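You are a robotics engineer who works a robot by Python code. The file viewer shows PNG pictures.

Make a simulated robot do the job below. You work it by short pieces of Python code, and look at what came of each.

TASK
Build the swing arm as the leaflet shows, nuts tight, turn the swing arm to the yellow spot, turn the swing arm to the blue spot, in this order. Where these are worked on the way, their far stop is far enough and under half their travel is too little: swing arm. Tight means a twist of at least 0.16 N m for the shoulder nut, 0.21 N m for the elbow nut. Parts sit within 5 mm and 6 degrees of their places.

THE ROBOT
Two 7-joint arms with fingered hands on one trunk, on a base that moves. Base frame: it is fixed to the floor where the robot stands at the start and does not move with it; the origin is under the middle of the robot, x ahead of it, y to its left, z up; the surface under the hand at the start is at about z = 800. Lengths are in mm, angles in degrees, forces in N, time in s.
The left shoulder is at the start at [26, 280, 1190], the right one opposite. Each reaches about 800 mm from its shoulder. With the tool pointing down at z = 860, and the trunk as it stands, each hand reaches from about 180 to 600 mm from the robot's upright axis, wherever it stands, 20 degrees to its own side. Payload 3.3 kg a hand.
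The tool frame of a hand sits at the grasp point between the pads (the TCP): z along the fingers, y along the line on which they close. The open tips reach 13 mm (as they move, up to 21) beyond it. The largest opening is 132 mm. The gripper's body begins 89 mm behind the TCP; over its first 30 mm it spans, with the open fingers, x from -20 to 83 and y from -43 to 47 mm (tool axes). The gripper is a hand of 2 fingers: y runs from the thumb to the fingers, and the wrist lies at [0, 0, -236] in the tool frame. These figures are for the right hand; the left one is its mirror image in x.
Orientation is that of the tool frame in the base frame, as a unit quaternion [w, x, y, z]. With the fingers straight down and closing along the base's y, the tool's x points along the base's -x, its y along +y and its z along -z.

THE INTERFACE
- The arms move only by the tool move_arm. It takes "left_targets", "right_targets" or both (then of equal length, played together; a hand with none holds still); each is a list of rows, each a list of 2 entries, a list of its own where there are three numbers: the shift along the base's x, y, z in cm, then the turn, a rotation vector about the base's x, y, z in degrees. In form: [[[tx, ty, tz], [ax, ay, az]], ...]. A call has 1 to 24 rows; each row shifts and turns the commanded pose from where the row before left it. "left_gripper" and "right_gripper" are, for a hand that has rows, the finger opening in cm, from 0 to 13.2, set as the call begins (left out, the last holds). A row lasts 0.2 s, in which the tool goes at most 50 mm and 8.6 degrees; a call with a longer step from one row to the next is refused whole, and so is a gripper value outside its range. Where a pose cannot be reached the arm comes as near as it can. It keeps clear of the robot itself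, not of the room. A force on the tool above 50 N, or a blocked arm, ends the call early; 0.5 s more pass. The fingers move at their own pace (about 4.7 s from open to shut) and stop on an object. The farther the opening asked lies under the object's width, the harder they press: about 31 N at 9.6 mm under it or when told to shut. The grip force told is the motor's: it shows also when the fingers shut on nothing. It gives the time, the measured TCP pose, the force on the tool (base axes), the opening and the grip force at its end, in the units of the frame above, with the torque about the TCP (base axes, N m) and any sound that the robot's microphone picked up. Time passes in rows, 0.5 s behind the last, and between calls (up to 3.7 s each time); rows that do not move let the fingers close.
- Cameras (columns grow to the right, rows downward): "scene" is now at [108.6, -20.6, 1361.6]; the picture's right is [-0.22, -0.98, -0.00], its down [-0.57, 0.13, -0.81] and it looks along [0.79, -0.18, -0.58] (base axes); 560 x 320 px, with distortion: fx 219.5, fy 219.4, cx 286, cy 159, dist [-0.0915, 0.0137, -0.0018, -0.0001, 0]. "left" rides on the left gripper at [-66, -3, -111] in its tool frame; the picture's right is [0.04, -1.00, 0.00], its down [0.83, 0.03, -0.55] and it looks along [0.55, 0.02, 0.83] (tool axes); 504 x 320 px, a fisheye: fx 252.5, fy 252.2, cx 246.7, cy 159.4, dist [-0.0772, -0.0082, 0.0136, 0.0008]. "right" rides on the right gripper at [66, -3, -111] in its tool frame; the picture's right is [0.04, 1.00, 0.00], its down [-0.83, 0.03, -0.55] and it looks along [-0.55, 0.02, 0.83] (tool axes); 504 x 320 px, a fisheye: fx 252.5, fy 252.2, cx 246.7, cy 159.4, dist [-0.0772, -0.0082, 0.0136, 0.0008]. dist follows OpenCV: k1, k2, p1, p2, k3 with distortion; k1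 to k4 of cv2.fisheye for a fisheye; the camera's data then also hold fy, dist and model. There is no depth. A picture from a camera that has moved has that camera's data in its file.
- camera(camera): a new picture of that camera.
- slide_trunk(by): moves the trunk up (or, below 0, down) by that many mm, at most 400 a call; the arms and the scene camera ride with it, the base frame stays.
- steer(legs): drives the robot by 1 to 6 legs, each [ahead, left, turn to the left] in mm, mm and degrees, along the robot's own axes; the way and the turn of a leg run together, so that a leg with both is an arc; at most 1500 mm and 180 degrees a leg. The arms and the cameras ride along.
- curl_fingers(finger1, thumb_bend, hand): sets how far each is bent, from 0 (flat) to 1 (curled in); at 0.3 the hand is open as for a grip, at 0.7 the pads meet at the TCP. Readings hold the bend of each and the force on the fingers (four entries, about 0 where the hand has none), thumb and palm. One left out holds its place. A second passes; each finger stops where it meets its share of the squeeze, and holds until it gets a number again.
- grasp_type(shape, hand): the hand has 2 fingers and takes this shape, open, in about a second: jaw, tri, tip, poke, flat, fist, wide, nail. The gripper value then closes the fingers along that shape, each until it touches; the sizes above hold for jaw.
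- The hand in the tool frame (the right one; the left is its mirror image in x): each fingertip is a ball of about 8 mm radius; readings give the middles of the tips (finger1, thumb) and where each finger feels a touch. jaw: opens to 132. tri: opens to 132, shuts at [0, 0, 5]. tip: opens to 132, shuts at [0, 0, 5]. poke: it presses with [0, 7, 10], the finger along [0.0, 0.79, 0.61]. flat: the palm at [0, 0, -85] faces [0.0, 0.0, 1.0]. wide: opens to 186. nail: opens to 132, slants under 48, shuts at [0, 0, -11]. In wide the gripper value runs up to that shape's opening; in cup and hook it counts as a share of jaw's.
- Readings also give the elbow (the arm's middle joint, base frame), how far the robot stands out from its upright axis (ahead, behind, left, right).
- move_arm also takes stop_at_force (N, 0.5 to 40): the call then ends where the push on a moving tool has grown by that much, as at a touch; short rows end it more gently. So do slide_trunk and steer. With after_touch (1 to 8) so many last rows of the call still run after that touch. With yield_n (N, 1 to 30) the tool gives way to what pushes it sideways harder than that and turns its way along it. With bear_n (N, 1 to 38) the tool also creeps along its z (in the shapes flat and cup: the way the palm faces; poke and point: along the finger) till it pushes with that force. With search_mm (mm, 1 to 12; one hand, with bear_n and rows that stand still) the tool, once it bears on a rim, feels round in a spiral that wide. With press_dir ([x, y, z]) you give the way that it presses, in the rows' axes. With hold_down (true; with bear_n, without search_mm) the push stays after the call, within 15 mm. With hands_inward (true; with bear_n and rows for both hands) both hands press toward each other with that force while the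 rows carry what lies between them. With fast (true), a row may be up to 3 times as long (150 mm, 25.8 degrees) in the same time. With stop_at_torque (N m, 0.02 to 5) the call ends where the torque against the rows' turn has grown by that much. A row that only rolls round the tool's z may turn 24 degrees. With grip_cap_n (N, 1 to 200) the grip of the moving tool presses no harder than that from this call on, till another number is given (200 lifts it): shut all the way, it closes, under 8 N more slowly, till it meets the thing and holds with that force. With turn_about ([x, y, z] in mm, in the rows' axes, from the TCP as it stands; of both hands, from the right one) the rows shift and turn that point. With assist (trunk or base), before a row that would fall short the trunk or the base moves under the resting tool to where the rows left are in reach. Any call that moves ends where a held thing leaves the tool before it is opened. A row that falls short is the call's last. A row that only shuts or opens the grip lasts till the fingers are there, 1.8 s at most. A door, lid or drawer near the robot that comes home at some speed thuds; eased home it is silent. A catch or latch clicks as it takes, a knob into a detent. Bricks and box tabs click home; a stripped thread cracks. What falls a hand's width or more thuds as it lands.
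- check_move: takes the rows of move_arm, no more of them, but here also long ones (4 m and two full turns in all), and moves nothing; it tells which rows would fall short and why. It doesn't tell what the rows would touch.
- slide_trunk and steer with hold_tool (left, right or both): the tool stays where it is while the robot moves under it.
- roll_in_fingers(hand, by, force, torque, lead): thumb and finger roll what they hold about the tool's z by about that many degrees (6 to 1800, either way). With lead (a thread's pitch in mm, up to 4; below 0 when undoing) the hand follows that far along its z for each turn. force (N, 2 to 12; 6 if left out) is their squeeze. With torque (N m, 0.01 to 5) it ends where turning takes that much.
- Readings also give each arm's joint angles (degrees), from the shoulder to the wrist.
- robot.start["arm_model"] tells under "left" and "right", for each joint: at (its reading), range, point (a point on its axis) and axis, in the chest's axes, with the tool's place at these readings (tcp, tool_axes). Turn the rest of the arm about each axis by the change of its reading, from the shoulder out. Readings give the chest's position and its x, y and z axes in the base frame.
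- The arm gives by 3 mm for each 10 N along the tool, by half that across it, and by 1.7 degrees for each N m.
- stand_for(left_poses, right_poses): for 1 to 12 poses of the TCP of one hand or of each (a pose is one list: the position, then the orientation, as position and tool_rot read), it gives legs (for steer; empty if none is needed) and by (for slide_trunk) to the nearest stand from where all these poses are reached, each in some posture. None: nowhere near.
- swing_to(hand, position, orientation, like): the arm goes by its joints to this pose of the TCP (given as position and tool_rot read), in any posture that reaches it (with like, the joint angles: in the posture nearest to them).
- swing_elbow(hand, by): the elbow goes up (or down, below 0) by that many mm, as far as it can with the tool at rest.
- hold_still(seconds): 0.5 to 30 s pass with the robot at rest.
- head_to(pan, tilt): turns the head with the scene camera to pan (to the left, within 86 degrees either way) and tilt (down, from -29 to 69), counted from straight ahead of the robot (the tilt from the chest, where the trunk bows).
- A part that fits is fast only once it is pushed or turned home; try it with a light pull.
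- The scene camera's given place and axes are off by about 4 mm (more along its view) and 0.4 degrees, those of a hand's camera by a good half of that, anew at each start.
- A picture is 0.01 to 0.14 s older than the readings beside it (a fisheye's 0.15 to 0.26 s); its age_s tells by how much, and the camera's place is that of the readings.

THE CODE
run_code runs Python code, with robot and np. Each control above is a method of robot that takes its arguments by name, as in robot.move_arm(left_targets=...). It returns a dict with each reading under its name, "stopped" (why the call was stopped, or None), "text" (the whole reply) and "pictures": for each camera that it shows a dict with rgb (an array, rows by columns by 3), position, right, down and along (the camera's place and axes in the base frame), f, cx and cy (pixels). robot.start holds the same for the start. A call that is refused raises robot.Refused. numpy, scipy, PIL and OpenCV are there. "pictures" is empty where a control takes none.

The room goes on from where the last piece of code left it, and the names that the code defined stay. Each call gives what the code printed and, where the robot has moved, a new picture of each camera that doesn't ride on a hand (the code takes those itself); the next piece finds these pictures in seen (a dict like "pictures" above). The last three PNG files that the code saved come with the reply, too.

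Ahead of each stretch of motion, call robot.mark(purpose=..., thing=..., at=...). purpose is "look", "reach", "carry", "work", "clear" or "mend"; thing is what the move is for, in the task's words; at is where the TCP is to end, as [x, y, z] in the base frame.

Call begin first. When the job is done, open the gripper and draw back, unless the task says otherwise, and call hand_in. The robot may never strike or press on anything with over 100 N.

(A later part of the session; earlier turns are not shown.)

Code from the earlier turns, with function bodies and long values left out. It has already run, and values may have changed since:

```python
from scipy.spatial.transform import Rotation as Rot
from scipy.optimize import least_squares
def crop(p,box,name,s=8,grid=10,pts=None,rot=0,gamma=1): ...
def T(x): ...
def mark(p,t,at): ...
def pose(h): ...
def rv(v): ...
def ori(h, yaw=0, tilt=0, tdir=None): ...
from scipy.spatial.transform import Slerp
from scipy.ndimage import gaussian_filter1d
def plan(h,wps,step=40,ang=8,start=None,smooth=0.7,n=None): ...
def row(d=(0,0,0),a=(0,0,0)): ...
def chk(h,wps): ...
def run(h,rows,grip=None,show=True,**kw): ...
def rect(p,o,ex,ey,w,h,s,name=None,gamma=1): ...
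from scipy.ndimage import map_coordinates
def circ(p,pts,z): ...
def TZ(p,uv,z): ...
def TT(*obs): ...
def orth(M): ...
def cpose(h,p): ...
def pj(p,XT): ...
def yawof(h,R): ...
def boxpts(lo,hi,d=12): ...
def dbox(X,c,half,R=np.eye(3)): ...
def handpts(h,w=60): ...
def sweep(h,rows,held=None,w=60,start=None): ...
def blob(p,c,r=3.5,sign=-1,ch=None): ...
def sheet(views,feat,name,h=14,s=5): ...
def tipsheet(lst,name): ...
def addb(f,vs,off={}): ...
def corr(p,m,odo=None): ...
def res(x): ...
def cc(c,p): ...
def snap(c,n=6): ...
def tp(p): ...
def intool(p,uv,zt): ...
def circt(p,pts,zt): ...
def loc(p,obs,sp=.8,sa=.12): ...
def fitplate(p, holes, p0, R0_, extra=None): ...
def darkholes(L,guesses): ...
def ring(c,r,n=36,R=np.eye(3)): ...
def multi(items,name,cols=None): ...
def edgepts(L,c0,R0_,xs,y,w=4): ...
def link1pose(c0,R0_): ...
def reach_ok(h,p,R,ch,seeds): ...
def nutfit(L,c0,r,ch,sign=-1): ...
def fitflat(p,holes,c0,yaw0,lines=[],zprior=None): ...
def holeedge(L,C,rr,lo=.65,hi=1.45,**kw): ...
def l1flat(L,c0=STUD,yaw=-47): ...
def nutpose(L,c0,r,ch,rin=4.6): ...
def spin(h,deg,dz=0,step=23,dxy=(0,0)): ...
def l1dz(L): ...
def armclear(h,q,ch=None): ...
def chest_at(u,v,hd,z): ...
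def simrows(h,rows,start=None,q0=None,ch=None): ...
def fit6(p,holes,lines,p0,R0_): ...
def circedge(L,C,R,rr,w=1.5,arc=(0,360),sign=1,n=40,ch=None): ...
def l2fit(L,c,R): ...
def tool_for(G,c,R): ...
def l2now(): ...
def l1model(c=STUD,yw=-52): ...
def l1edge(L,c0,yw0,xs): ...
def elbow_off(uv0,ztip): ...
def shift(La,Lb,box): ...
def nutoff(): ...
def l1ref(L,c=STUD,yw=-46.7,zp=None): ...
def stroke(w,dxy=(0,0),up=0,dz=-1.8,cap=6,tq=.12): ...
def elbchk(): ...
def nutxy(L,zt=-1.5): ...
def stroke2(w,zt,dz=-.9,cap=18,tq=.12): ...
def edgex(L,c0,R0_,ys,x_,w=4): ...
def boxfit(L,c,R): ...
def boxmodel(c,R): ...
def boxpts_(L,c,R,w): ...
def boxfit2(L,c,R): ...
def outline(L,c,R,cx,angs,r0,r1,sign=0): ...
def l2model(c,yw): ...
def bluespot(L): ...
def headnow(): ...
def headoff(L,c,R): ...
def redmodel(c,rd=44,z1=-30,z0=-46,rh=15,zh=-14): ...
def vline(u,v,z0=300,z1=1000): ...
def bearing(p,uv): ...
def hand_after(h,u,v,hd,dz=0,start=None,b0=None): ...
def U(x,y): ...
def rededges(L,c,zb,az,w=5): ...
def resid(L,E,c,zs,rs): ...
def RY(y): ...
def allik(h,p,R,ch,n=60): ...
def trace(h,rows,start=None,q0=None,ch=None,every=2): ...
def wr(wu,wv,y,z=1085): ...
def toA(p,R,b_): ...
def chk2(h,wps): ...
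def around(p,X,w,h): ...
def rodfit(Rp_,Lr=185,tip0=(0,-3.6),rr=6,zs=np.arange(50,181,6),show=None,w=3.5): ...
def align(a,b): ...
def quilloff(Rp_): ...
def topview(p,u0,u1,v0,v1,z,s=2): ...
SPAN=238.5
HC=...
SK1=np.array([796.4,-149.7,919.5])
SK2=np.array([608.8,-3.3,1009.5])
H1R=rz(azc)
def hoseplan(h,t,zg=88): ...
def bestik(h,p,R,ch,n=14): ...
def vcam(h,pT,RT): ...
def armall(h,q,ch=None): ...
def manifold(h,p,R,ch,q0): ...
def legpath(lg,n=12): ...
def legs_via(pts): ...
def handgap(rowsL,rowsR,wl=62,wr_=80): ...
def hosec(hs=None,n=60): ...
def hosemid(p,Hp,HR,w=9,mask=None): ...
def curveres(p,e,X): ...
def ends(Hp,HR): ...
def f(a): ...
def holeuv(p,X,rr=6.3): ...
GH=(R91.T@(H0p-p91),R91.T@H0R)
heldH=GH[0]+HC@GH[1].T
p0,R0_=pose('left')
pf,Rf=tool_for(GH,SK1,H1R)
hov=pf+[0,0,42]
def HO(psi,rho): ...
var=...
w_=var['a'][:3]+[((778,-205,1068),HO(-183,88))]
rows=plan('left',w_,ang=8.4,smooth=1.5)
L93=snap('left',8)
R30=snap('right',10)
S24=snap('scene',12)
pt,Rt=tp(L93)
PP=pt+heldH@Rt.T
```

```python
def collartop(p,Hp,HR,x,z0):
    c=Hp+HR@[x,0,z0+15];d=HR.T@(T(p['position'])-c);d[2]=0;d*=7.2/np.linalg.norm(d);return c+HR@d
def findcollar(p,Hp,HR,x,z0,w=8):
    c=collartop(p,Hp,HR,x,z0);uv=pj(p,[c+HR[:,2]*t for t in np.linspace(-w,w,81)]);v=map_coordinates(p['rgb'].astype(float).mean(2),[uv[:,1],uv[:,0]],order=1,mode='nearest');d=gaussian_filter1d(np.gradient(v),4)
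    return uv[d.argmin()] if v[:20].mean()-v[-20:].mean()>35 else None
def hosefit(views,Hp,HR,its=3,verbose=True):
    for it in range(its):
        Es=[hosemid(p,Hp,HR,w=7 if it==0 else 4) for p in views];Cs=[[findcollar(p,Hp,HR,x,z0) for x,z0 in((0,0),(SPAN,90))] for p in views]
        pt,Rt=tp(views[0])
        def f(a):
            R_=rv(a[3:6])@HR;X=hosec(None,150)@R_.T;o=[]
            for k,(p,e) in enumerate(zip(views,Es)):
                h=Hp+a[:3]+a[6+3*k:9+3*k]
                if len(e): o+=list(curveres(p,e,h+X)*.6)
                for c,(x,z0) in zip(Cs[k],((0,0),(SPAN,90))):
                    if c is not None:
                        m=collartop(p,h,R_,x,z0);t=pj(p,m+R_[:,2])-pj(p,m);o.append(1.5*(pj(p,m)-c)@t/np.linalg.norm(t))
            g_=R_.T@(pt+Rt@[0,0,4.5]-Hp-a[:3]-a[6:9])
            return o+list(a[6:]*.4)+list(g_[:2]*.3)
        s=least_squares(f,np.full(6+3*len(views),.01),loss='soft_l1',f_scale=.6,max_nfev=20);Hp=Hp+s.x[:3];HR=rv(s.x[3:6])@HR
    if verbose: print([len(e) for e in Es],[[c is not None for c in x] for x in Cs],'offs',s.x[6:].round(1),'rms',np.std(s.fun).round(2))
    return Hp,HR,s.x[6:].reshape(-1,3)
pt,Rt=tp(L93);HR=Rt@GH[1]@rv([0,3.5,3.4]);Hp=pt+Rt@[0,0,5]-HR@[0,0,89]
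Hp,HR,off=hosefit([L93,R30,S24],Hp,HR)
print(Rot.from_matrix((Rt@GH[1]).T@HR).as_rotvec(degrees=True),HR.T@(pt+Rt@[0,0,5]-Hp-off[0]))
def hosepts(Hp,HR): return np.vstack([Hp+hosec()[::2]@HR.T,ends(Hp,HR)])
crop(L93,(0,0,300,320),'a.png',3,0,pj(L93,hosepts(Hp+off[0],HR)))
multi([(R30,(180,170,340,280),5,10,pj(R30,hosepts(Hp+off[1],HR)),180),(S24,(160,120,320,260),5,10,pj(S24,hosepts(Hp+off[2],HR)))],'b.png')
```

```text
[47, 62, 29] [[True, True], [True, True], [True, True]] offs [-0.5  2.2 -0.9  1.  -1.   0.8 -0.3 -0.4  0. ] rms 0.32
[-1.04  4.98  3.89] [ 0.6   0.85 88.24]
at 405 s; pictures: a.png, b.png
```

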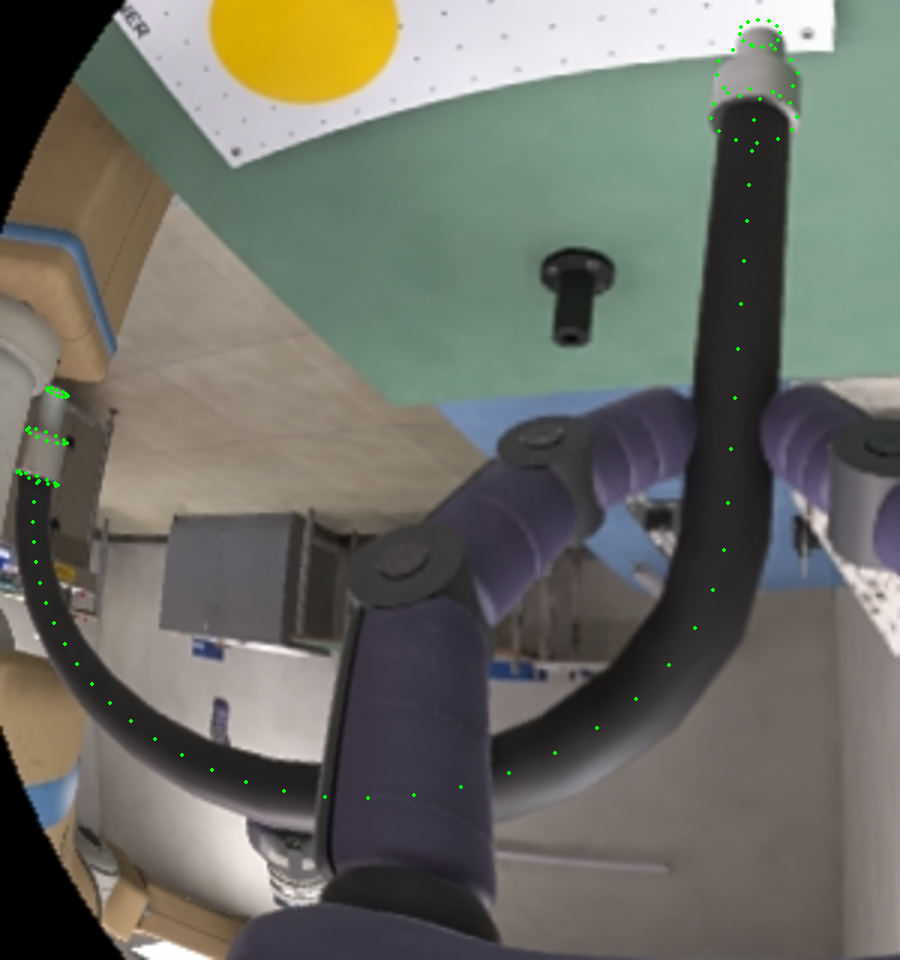

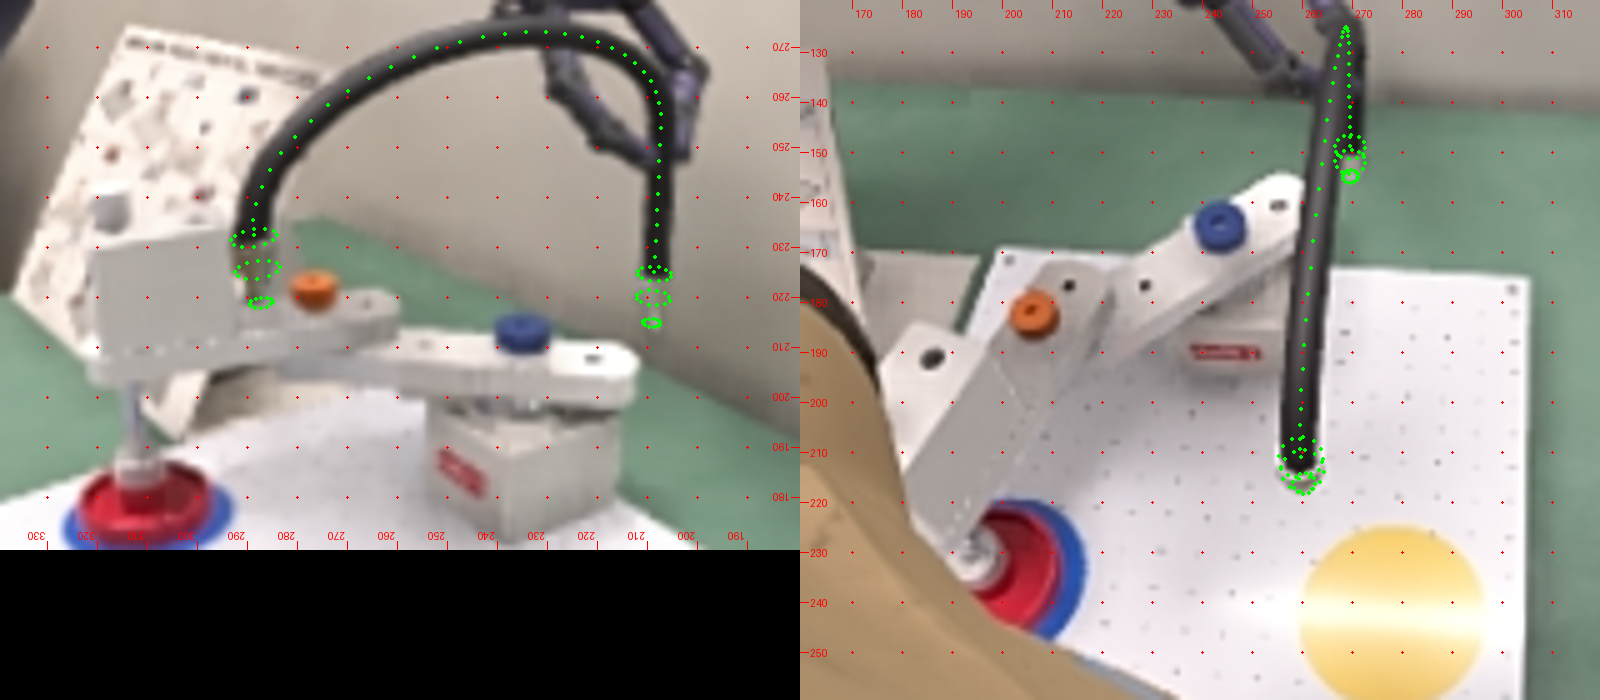

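```python
p0,R0_=pose('left');pm=(p0+pt)/2
GH=(R0_.T@(Hp-p0),R0_.T@HR);heldH=GH[0]+HC@GH[1].T
pf,Rf=tool_for(GH,SK1,H1R);mark('carry','hose',pf)
Rm=Slerp([0,1],Rot.from_matrix([R0_,Rf]))(.65).as_matrix()
rows=plan('left',[(p0*.35+pf*.65+[0,0,34],Rm),(pf+[0,0,38],Rf)],ang=7)+[row()]*2;sweep('left',rows,heldH,14);simrows('left',rows)
t_=robot.check_move(left_targets=rows+[row((0,0,-38))])['text'];print(t_)
if t_.startswith('every'): r=run('left',rows)
L94=snap('left',8);R31=snap('right',10);S25=snap('scene',12);pt,Rt=tp(L94)
Hp,HR,off=hosefit([L94,R31,S25],pt+Rt@GH[0],Rt@GH[1])
def hosereport(Hp,HR): print('long',H1R.T@(Hp+HR@[0,0,-16]-SK1),'short',H1R.T@(Hp+HR@[SPAN,0,74]-SK2),'rot',Rot.from_matrix(H1R.T@HR).as_rotvec(degrees=True))
hosereport(Hp,HR)
SKR=np.vstack([ring(SK1,6.2,12),ring(SK2,6.2,12)])
crop(L94,(0,0,504,320),'a.png',3,0,pj(L94,SKR))
multi([(R31,(200,180,340,280),5,10,pj(R31,SKR),180),(S25,(160,110,280,210),7,10,pj(S25,SKR))],'b.png')
```

```text
8 rows {('hand', 'link1'): (91, 5), ('held', 'ped'): (49, 5), ('held', 'link1'): (2, 5), ('held', 'head'): (22, 5), ('held', 'quill'): (34, 5), ('hand', 'wall'): (78, 5), ('held', 'link2'): (82, 5), ('held', 'estud'): (91, 5)}
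q end [  97.   48. -146.   43.  -67.   79.  -99.] max err 1.2 arm clear 234
every row is in reach
left fingertips at the last pose, as now bent (base frame): [[729.0, -330.0, 1008.0], [744.0, -350.0, 1007.0]]
t 407.4 stopped: None
   left_mean force : [-0.25, -0.04, -0.43]
   left_touch : [[1.4, 8.2, 4.7], [0.0, -7.5, 4.1]]
   right_mean force : [0.17, -0.03, 0.04]
   left joints allow a turn about the tool's z of : [80.0, -280.0]
   left T [ 799.5 -148.8 1050.1] F [-0.6 -0.9 -0.8] M [-0.02 -0.05 -0.02] w 12.3 g 30.9 j [  97   49 -145   42  -71   79 -102]
   right T [ 378.9 -589.  1141.4] F [-0.7 -0.2 -0.7] M [ 0.04 -0.02  0.02] w 108.4 g 0.0 j [ 123   41 -113  132  -50   17    5]
[53, 69, 67] [[True, True], [True, True], [True, True]] offs [-0.8  1.1 -0.   1.1 -0.5  0.6 -0.2 -0.4 -0.6] rms 0.32
long [-3.65  2.08 22.44] short [-2.31  2.48 20.28] rot [0.4  0.52 0.24]
at 407 s; pictures: scene, a.png, b.png
```

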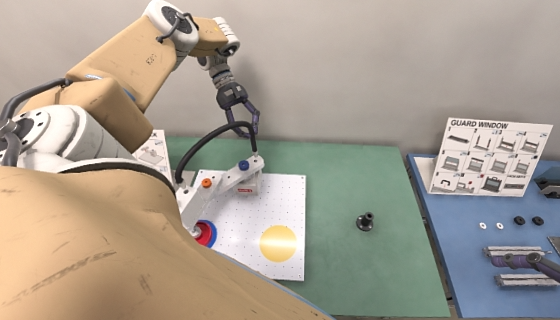

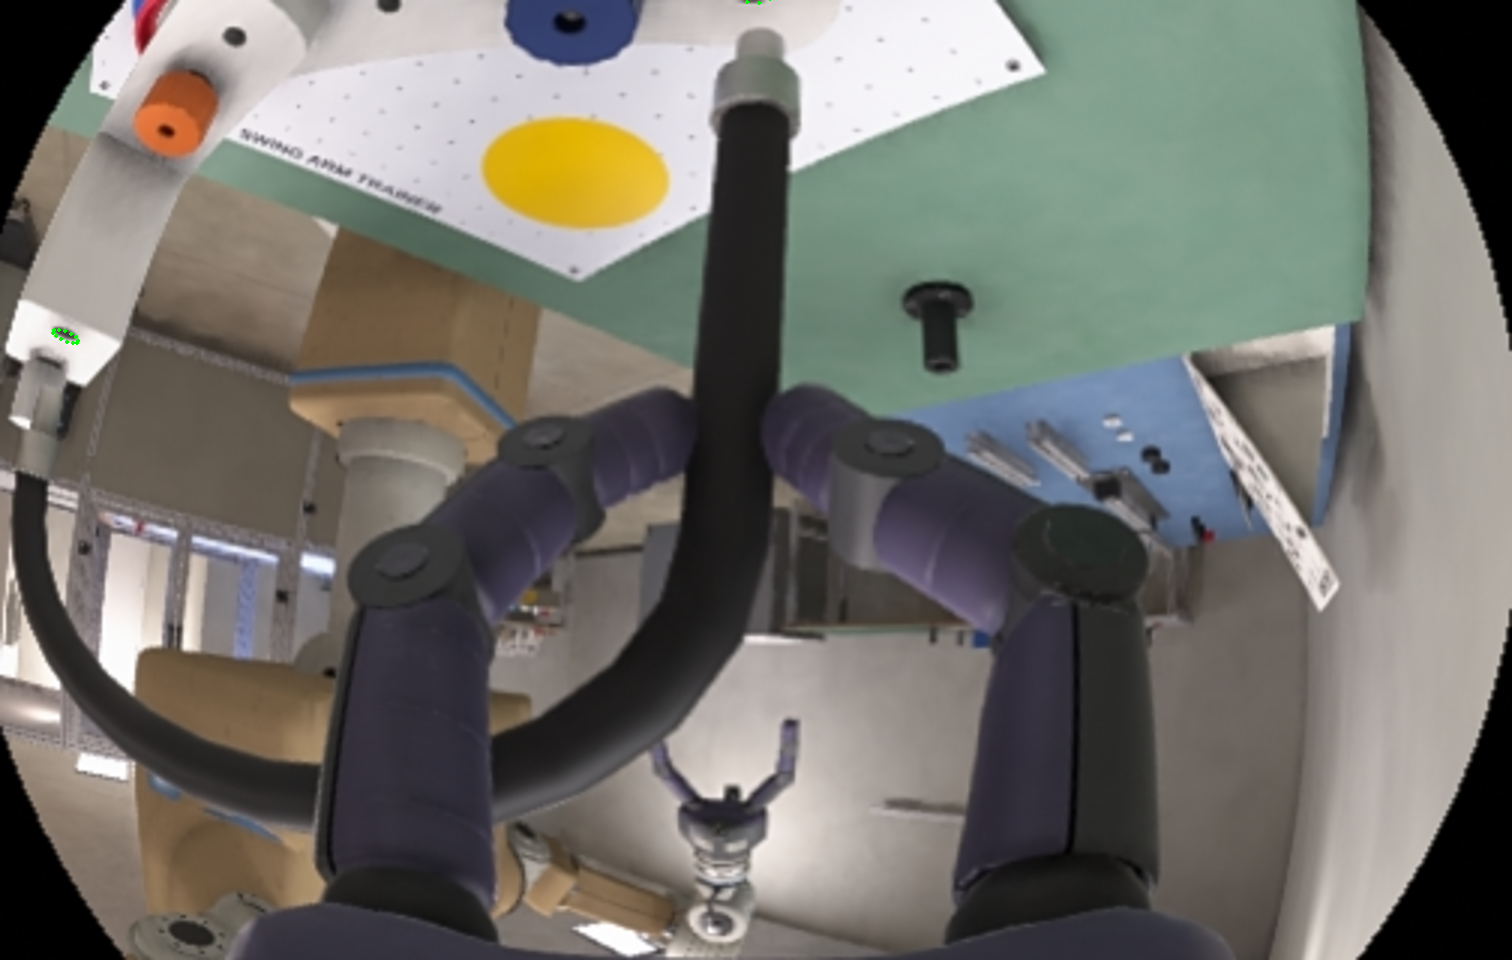

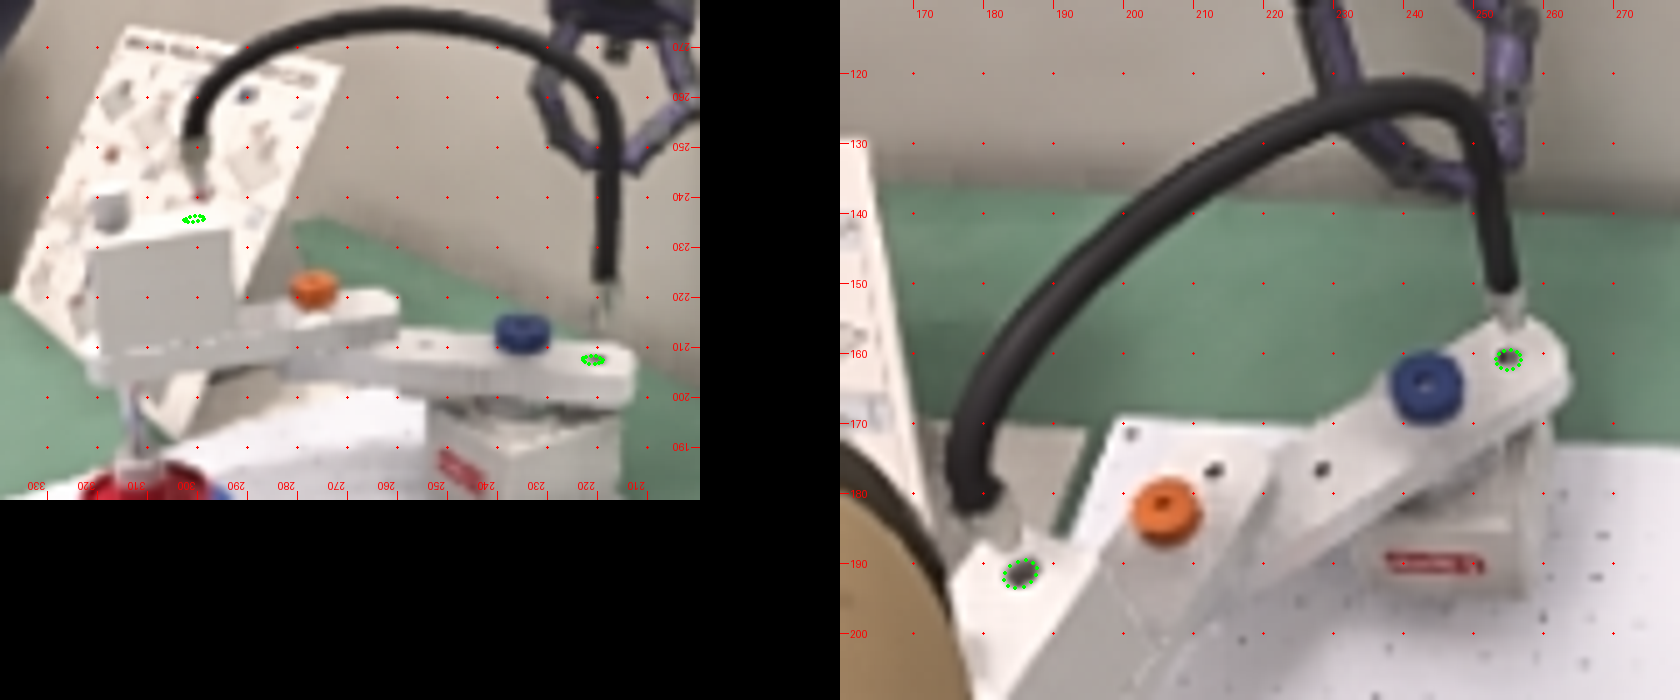

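```python
def hosemove(Hp,HR,d,rot,n=3,about=(0,0,-16)):
    pt,_=pose('left');c=Hp+HR@np.array(about,float);w=H1R@np.array(rot,float);dp=c+rv(w)@(pt-c)-pt+H1R@np.array(d,float)
    return [row(dp/n,w/n)]*n
r=run('left',hosemove(Hp,HR,(3.1,-2,-18),(-.4,-.7,-.12))+[row()]*3)
def hoselook():
    global LL,RRr,SS,Hp,HR,off
    LL=snap('left',10);RRr=snap('right',10);SS=snap('scene',12);pt,Rt=tp(LL)
    Hp,HR,off=hosefit([LL,RRr,SS],pt+Rt@GH[0],Rt@GH[1]);hosereport(Hp,HR);hosereport(Hp+off[0],HR)
    multi([(LL,(228,0,278,40),12,10),(LL,(0,110,50,150),12,10),(SS,(240,146,270,170),20,10),(SS,(170,176,200,200),20,10)],'a.png',2)
hoselook();L95=LL
```

```text
t 408.7 stopped: None
   left_mean force : [-0.14, 0.28, -1.08]
   left_touch : [[1.7, 8.2, 4.6], [-0.1, -8.5, 4.0]]
   right_mean force : [-0.29, 0.19, 0.14]
   left joints allow a turn about the tool's z of : [80.0, -280.0]
   left T [ 799.5 -147.  1030.7] F [-0.2  0.4 -2.1] M [-0.05 -0.04  0.01] w 12.3 g 30.6 j [  95   49 -144   42  -66   78  -98]
   right T [ 379.1 -589.1 1141.3] F [-0.  -0.3 -0.4] M [-0.    0.02  0.02] w 108.4 g 0.0 j [ 123   41 -113  132  -50   17    5]
[52, 70, 64] [[True, True], [True, True], [True, True]] offs [-0.9  0.6 -0.1  0.6 -0.1  1.   0.2 -0.5 -0.8] rms 0.27
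long [ 0.34 -0.94  4.36] short [ 0.23 -1.19  6.06] rot [-0.23 -0.41 -0.15]
long [ 1.44 -0.9   4.25] short [ 1.33 -1.15  5.95] rot [-0.23 -0.41 -0.15]
at 409 s; pictures: scene, a.png
```

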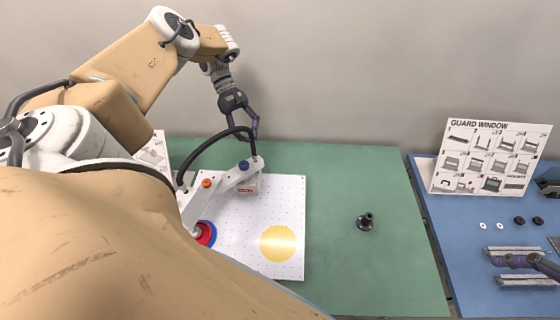

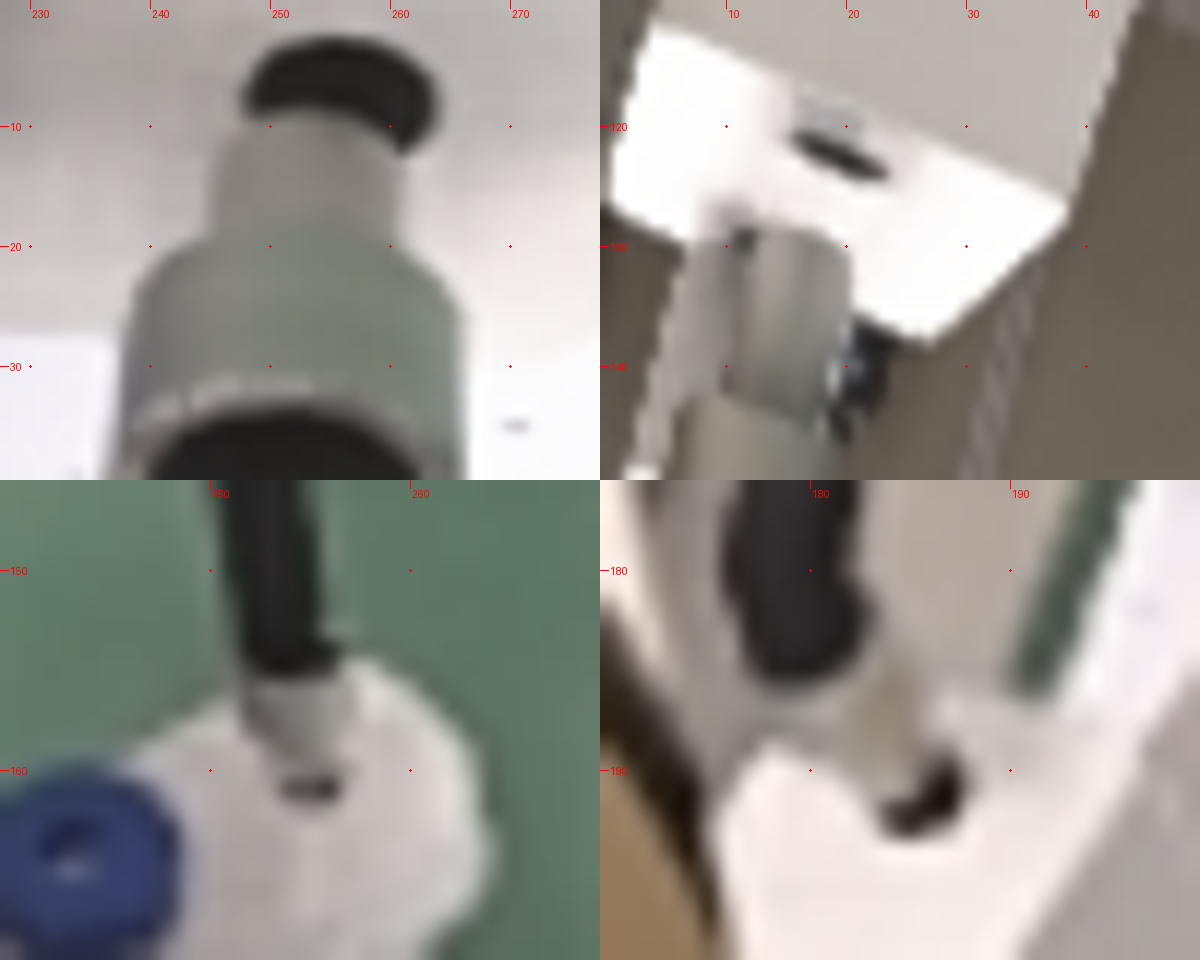

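```python
r=run('left',hosemove(Hp,HR,(-1.3,.95,-3.4),(0,0,.05),n=1)+[row()]*3)
hoselook();L96=LL
```

```text
t 409.6 stopped: None
   left_mean force : [0.15, 0.05, -0.74]
   left_touch : [[0.9, 8.4, 5.1], [-0.7, -8.2, 4.0]]
   right_mean force : [0.35, -0.1, 0.05]
   left joints allow a turn about the tool's z of : [80.0, -280.0]
   left T [ 799.3 -147.2 1027.7] F [ 1.  -0.3 -0.1] M [-0.04 -0.05  0.01] w 12.3 g 30.8 j [  94   48 -144   42  -65   78  -98]
   right T [ 378.9 -589.1 1141.3] F [-0.1 -0.2 -0.3] M [ 0.02  0.   -0.01] w 108.4 g 0.1 j [ 123   41 -113  132  -50   17    5]
[51, 69, 67] [[True, True], [True, True], [True, True]] offs [-0.5  0.8  0.   0.6 -0.2  0.5 -0.  -0.6 -0.5] rms 0.22
long [-0.37 -0.65  0.77] short [-0.41 -0.18  2.28] rot [-0.33 -0.36 -0.01]
long [ 0.52 -0.95  0.79] short [ 0.48 -0.48  2.3 ] rot [-0.33 -0.36 -0.01]
at 410 s; pictures: scene, a.png
```

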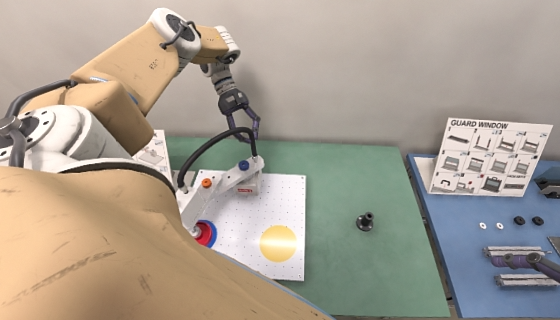

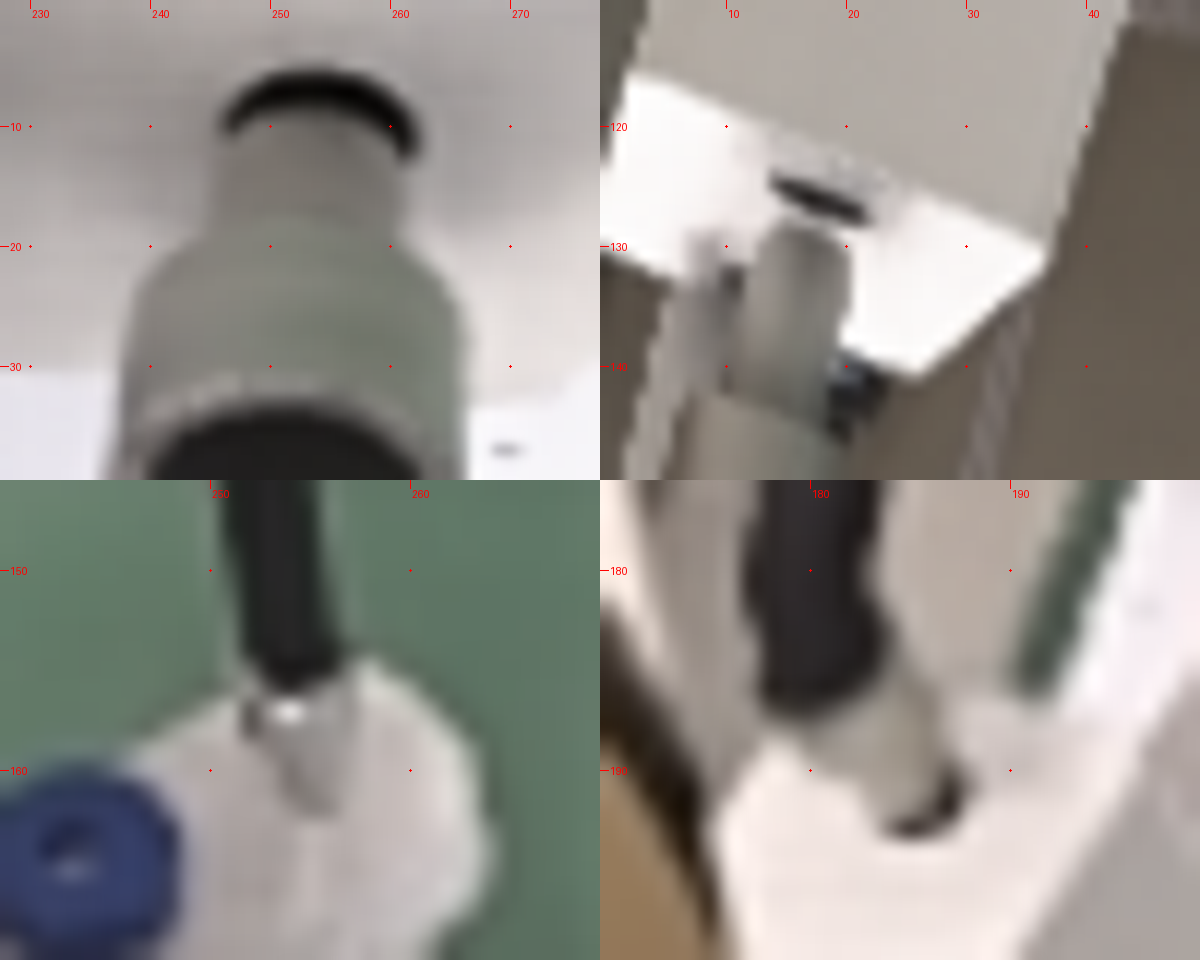

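```python
r=run('left',hosemove(Hp,HR,(-.35,-.6,-.6),(0,0,.2),n=1)+[row((0,0,-1))]*7+[row()]*2,stop_at_force=3)
hoselook();L97=LL
```

```text
t 411.8 stopped: None
   left_mean force : [0.09, -0.12, -0.64]
   left_touch : [[1.8, 8.4, 5.4], [0.4, -7.9, 3.4]]
   right_mean force : [-0.25, -0.5, -0.03]
   left joints allow a turn about the tool's z of : [90.0, -280.0]
   left T [ 799.2 -146.2 1020.2] F [-0.8 -0.8 -2. ] M [-0.04 -0.11  0.01] w 12.1 g 31.1 j [  92   48 -143   41  -64   78  -97]
   right T [ 379.1 -589.1 1141.3] F [-0.  -0.6  0.1] M [ 0.    0.03 -0.01] w 108.4 g 0.1 j [ 123   41 -113  132  -50   17    5]
[55, 71, 66] [[True, True], [True, True], [True, True]] offs [-0.9  2.2  0.4  0.7 -0.5  0.4  0.1 -0.9 -0.9] rms 0.3
long [-0.3  -1.12 -6.6 ] short [ 0.03 -1.02 -6.07] rot [-0.35 -0.13 -0.11]
long [ 1.72 -2.29 -6.19] short [ 2.06 -2.19 -5.66] rot [-0.35 -0.13 -0.11]
at 412 s; pictures: scene, a.png
```

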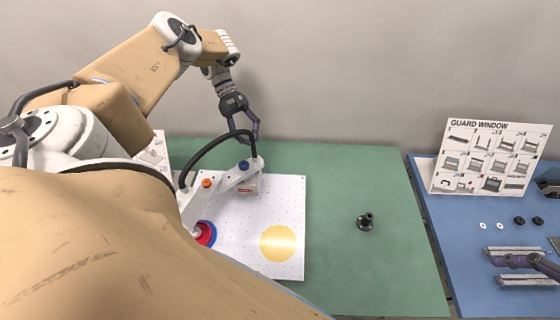

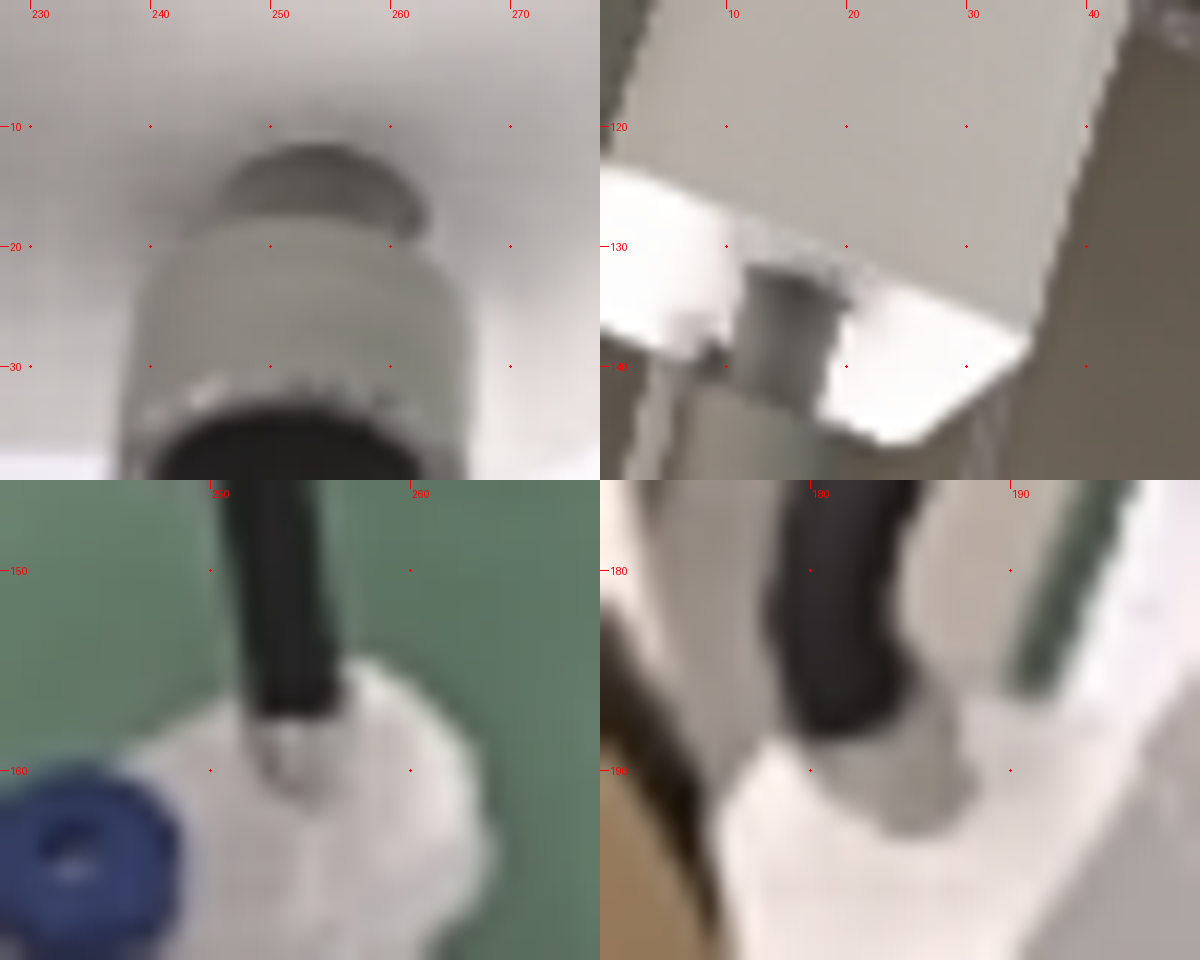

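```python
r=run('left',hosemove(Hp,HR,(-.3,.1,-1.2),(0,.2,0),n=1)+[row((0,0,-1.2))]*12,stop_at_force=5)
hoselook();L98=LL
multi([(LL,(218,0,288,56),9,10),(LL,(0,115,70,171),9,10),(RRr,(200,195,235,223),18,10,None,180),(RRr,(283,225,318,253),18,10,None,180)],'b.png',2)
```

```text
t 414.6 stopped: stopped in row 12 (left hand): the force on the tool changed by as much as was asked; the commanded pose now lies on the row's line, as far along as the tool got
   left_touch : [[0.7, 8.9, 5.5], [0.0, -7.5, 4.7]]
   left joints allow a turn about the tool's z of : [90.0, -280.0]
   stopped in row 12 (left hand) : the force on the tool changed by as much as was asked; the commanded pose now lies on the row's line, as far along as the tool got
   left T [ 798.6 -146.7 1009.7] F [ 0.5 -1.   0.7] M [-0.04 -0.06  0.01] w 12.0 g 30.6 j [  90   48 -142   39  -62   79  -96]
   right T [ 379.1 -589.1 1141.2] F [-0.4 -0.4 -0.2] M [0.02 0.   0.  ] w 108.4 g 0.0 j [ 123   41 -113  132  -50   17    5]
[47, 70, 65] [[True, True], [True, True], [True, True]] offs [-1.5  0.9  0.1  1.1  0.1  0.7  0.2 -1.  -0.8] rms 0.22
long [ -0.11  -1.05 -17.54] short [ -0.39  -1.92 -15.42] rot [-0.02 -0.51 -0.22]
long [  1.63  -0.78 -17.41] short [  1.36  -1.65 -15.3 ] rot [-0.02 -0.51 -0.22]
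at 415 s; pictures: scene, a.png, b.png
```

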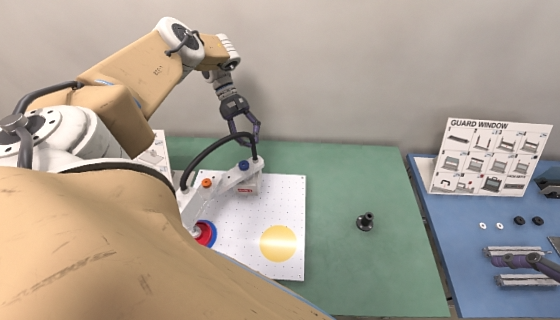

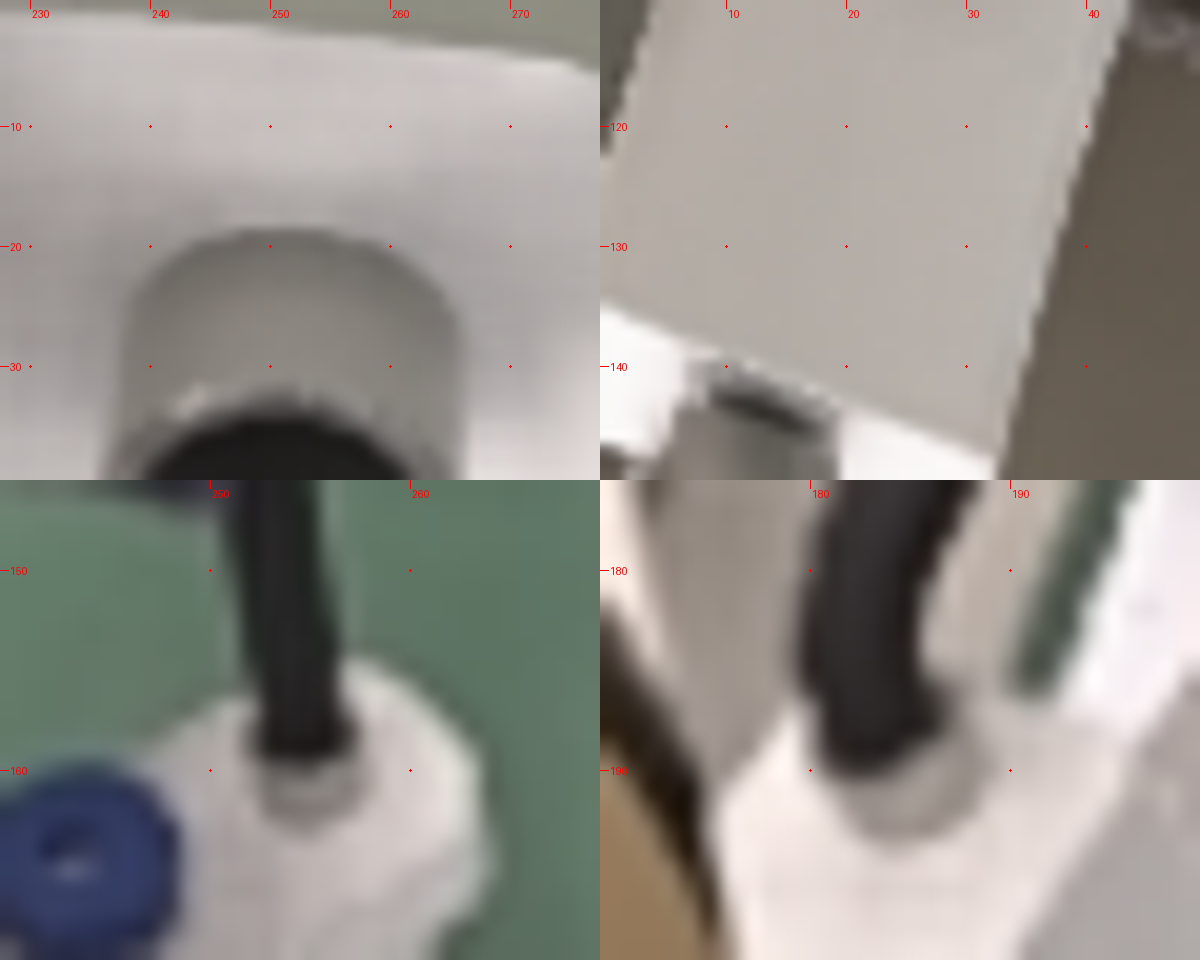

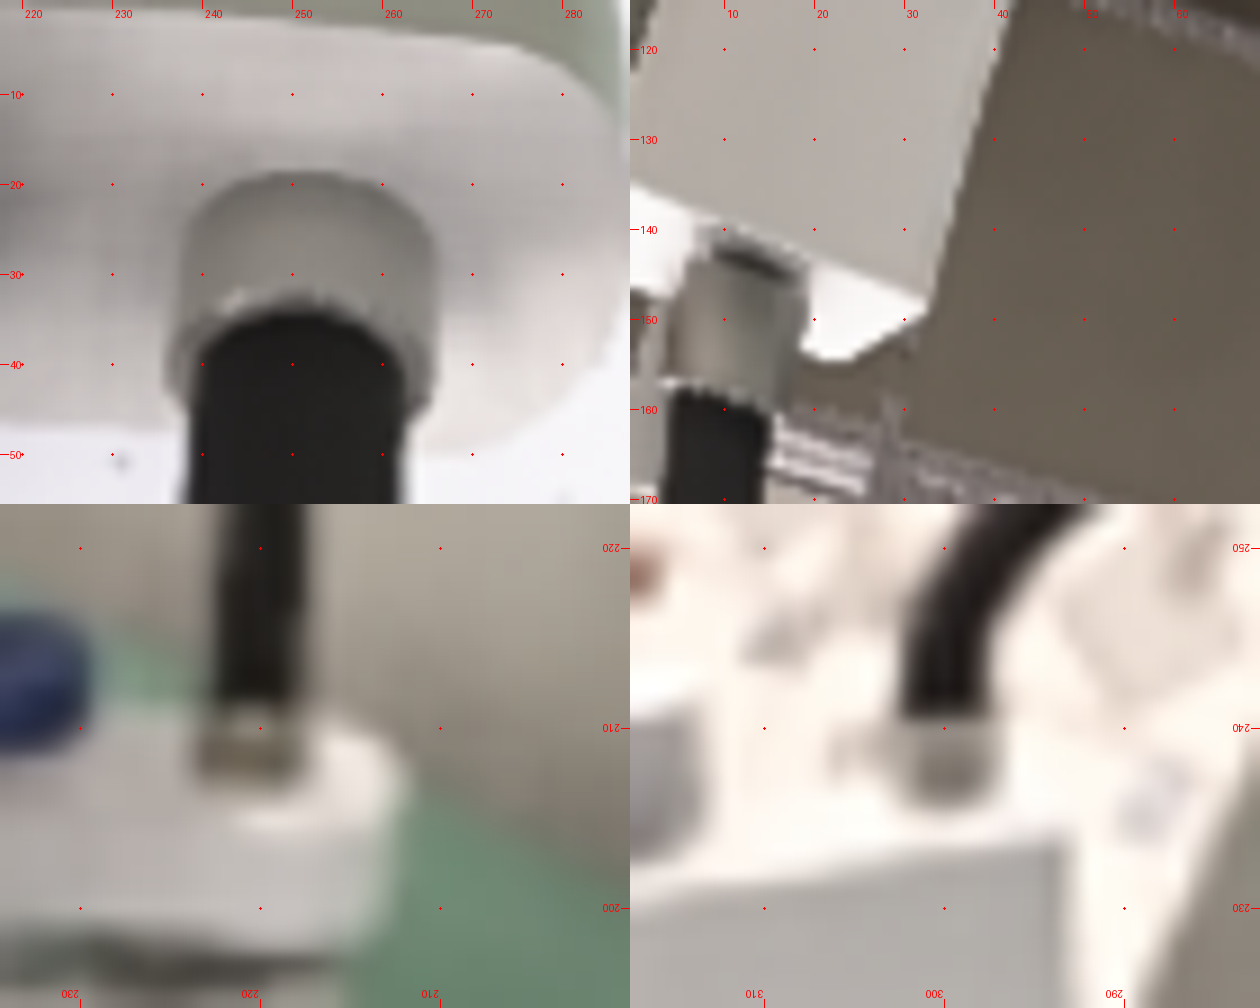

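```python
mark('work','hose',pose('left')[0])
r=run('left',hosemove(Hp,HR,(-.3,0,-.3),(0,1.0,0),n=2,about=(0,0,45))+[row((0,0,-.7))]*7,stop_at_force=10)
hoselook();L99=LL
multi([(LL,(218,0,288,56),9,10),(LL,(0,115,70,171),9,10),(RRr,(200,195,235,223),18,10,None,180),(RRr,(283,225,318,253),18,10,None,180)],'a.png',2)
```

```text
t 416.9 stopped: stopped in row 9 (left hand): the force on the tool changed by as much as was asked; the commanded pose now lies on the row's line, as far along as the tool got
   left_touch : [[0.3, 7.7, 5.1], [0.3, -7.6, 4.2]]
   left joints allow a turn about the tool's z of : [90.0, -280.0]
   stopped in row 9 (left hand) : the force on the tool changed by as much as was asked; the commanded pose now lies on the row's line, as far along as the tool got
   left T [ 798.8 -147.1 1008.9] F [0.7 1.3 1.8] M [-0.01 -0.04  0.03] w 12.1 g 30.9 j [  90   49 -141   40  -62   78  -97]
   right T [ 378.9 -589.1 1141.3] F [ 0.5 -0.6 -0.6] M [0.02 0.01 0.  ] w 108.4 g 0.1 j [ 123   41 -113  132  -50   17    5]
[49, 71, 66] [[True, True], [True, True], [True, True]] offs [-0.6  0.8  0.1  0.9  0.3  0.8 -0.2 -1.2 -1. ] rms 0.27
long [  0.    -1.29 -17.88] short [ -0.11  -2.32 -16.18] rot [ 0.23 -0.41 -0.16]
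long [  0.95  -1.53 -17.74] short [  0.84  -2.56 -16.04] rot [ 0.23 -0.41 -0.16]
at 417 s; pictures: scene, a.png
```

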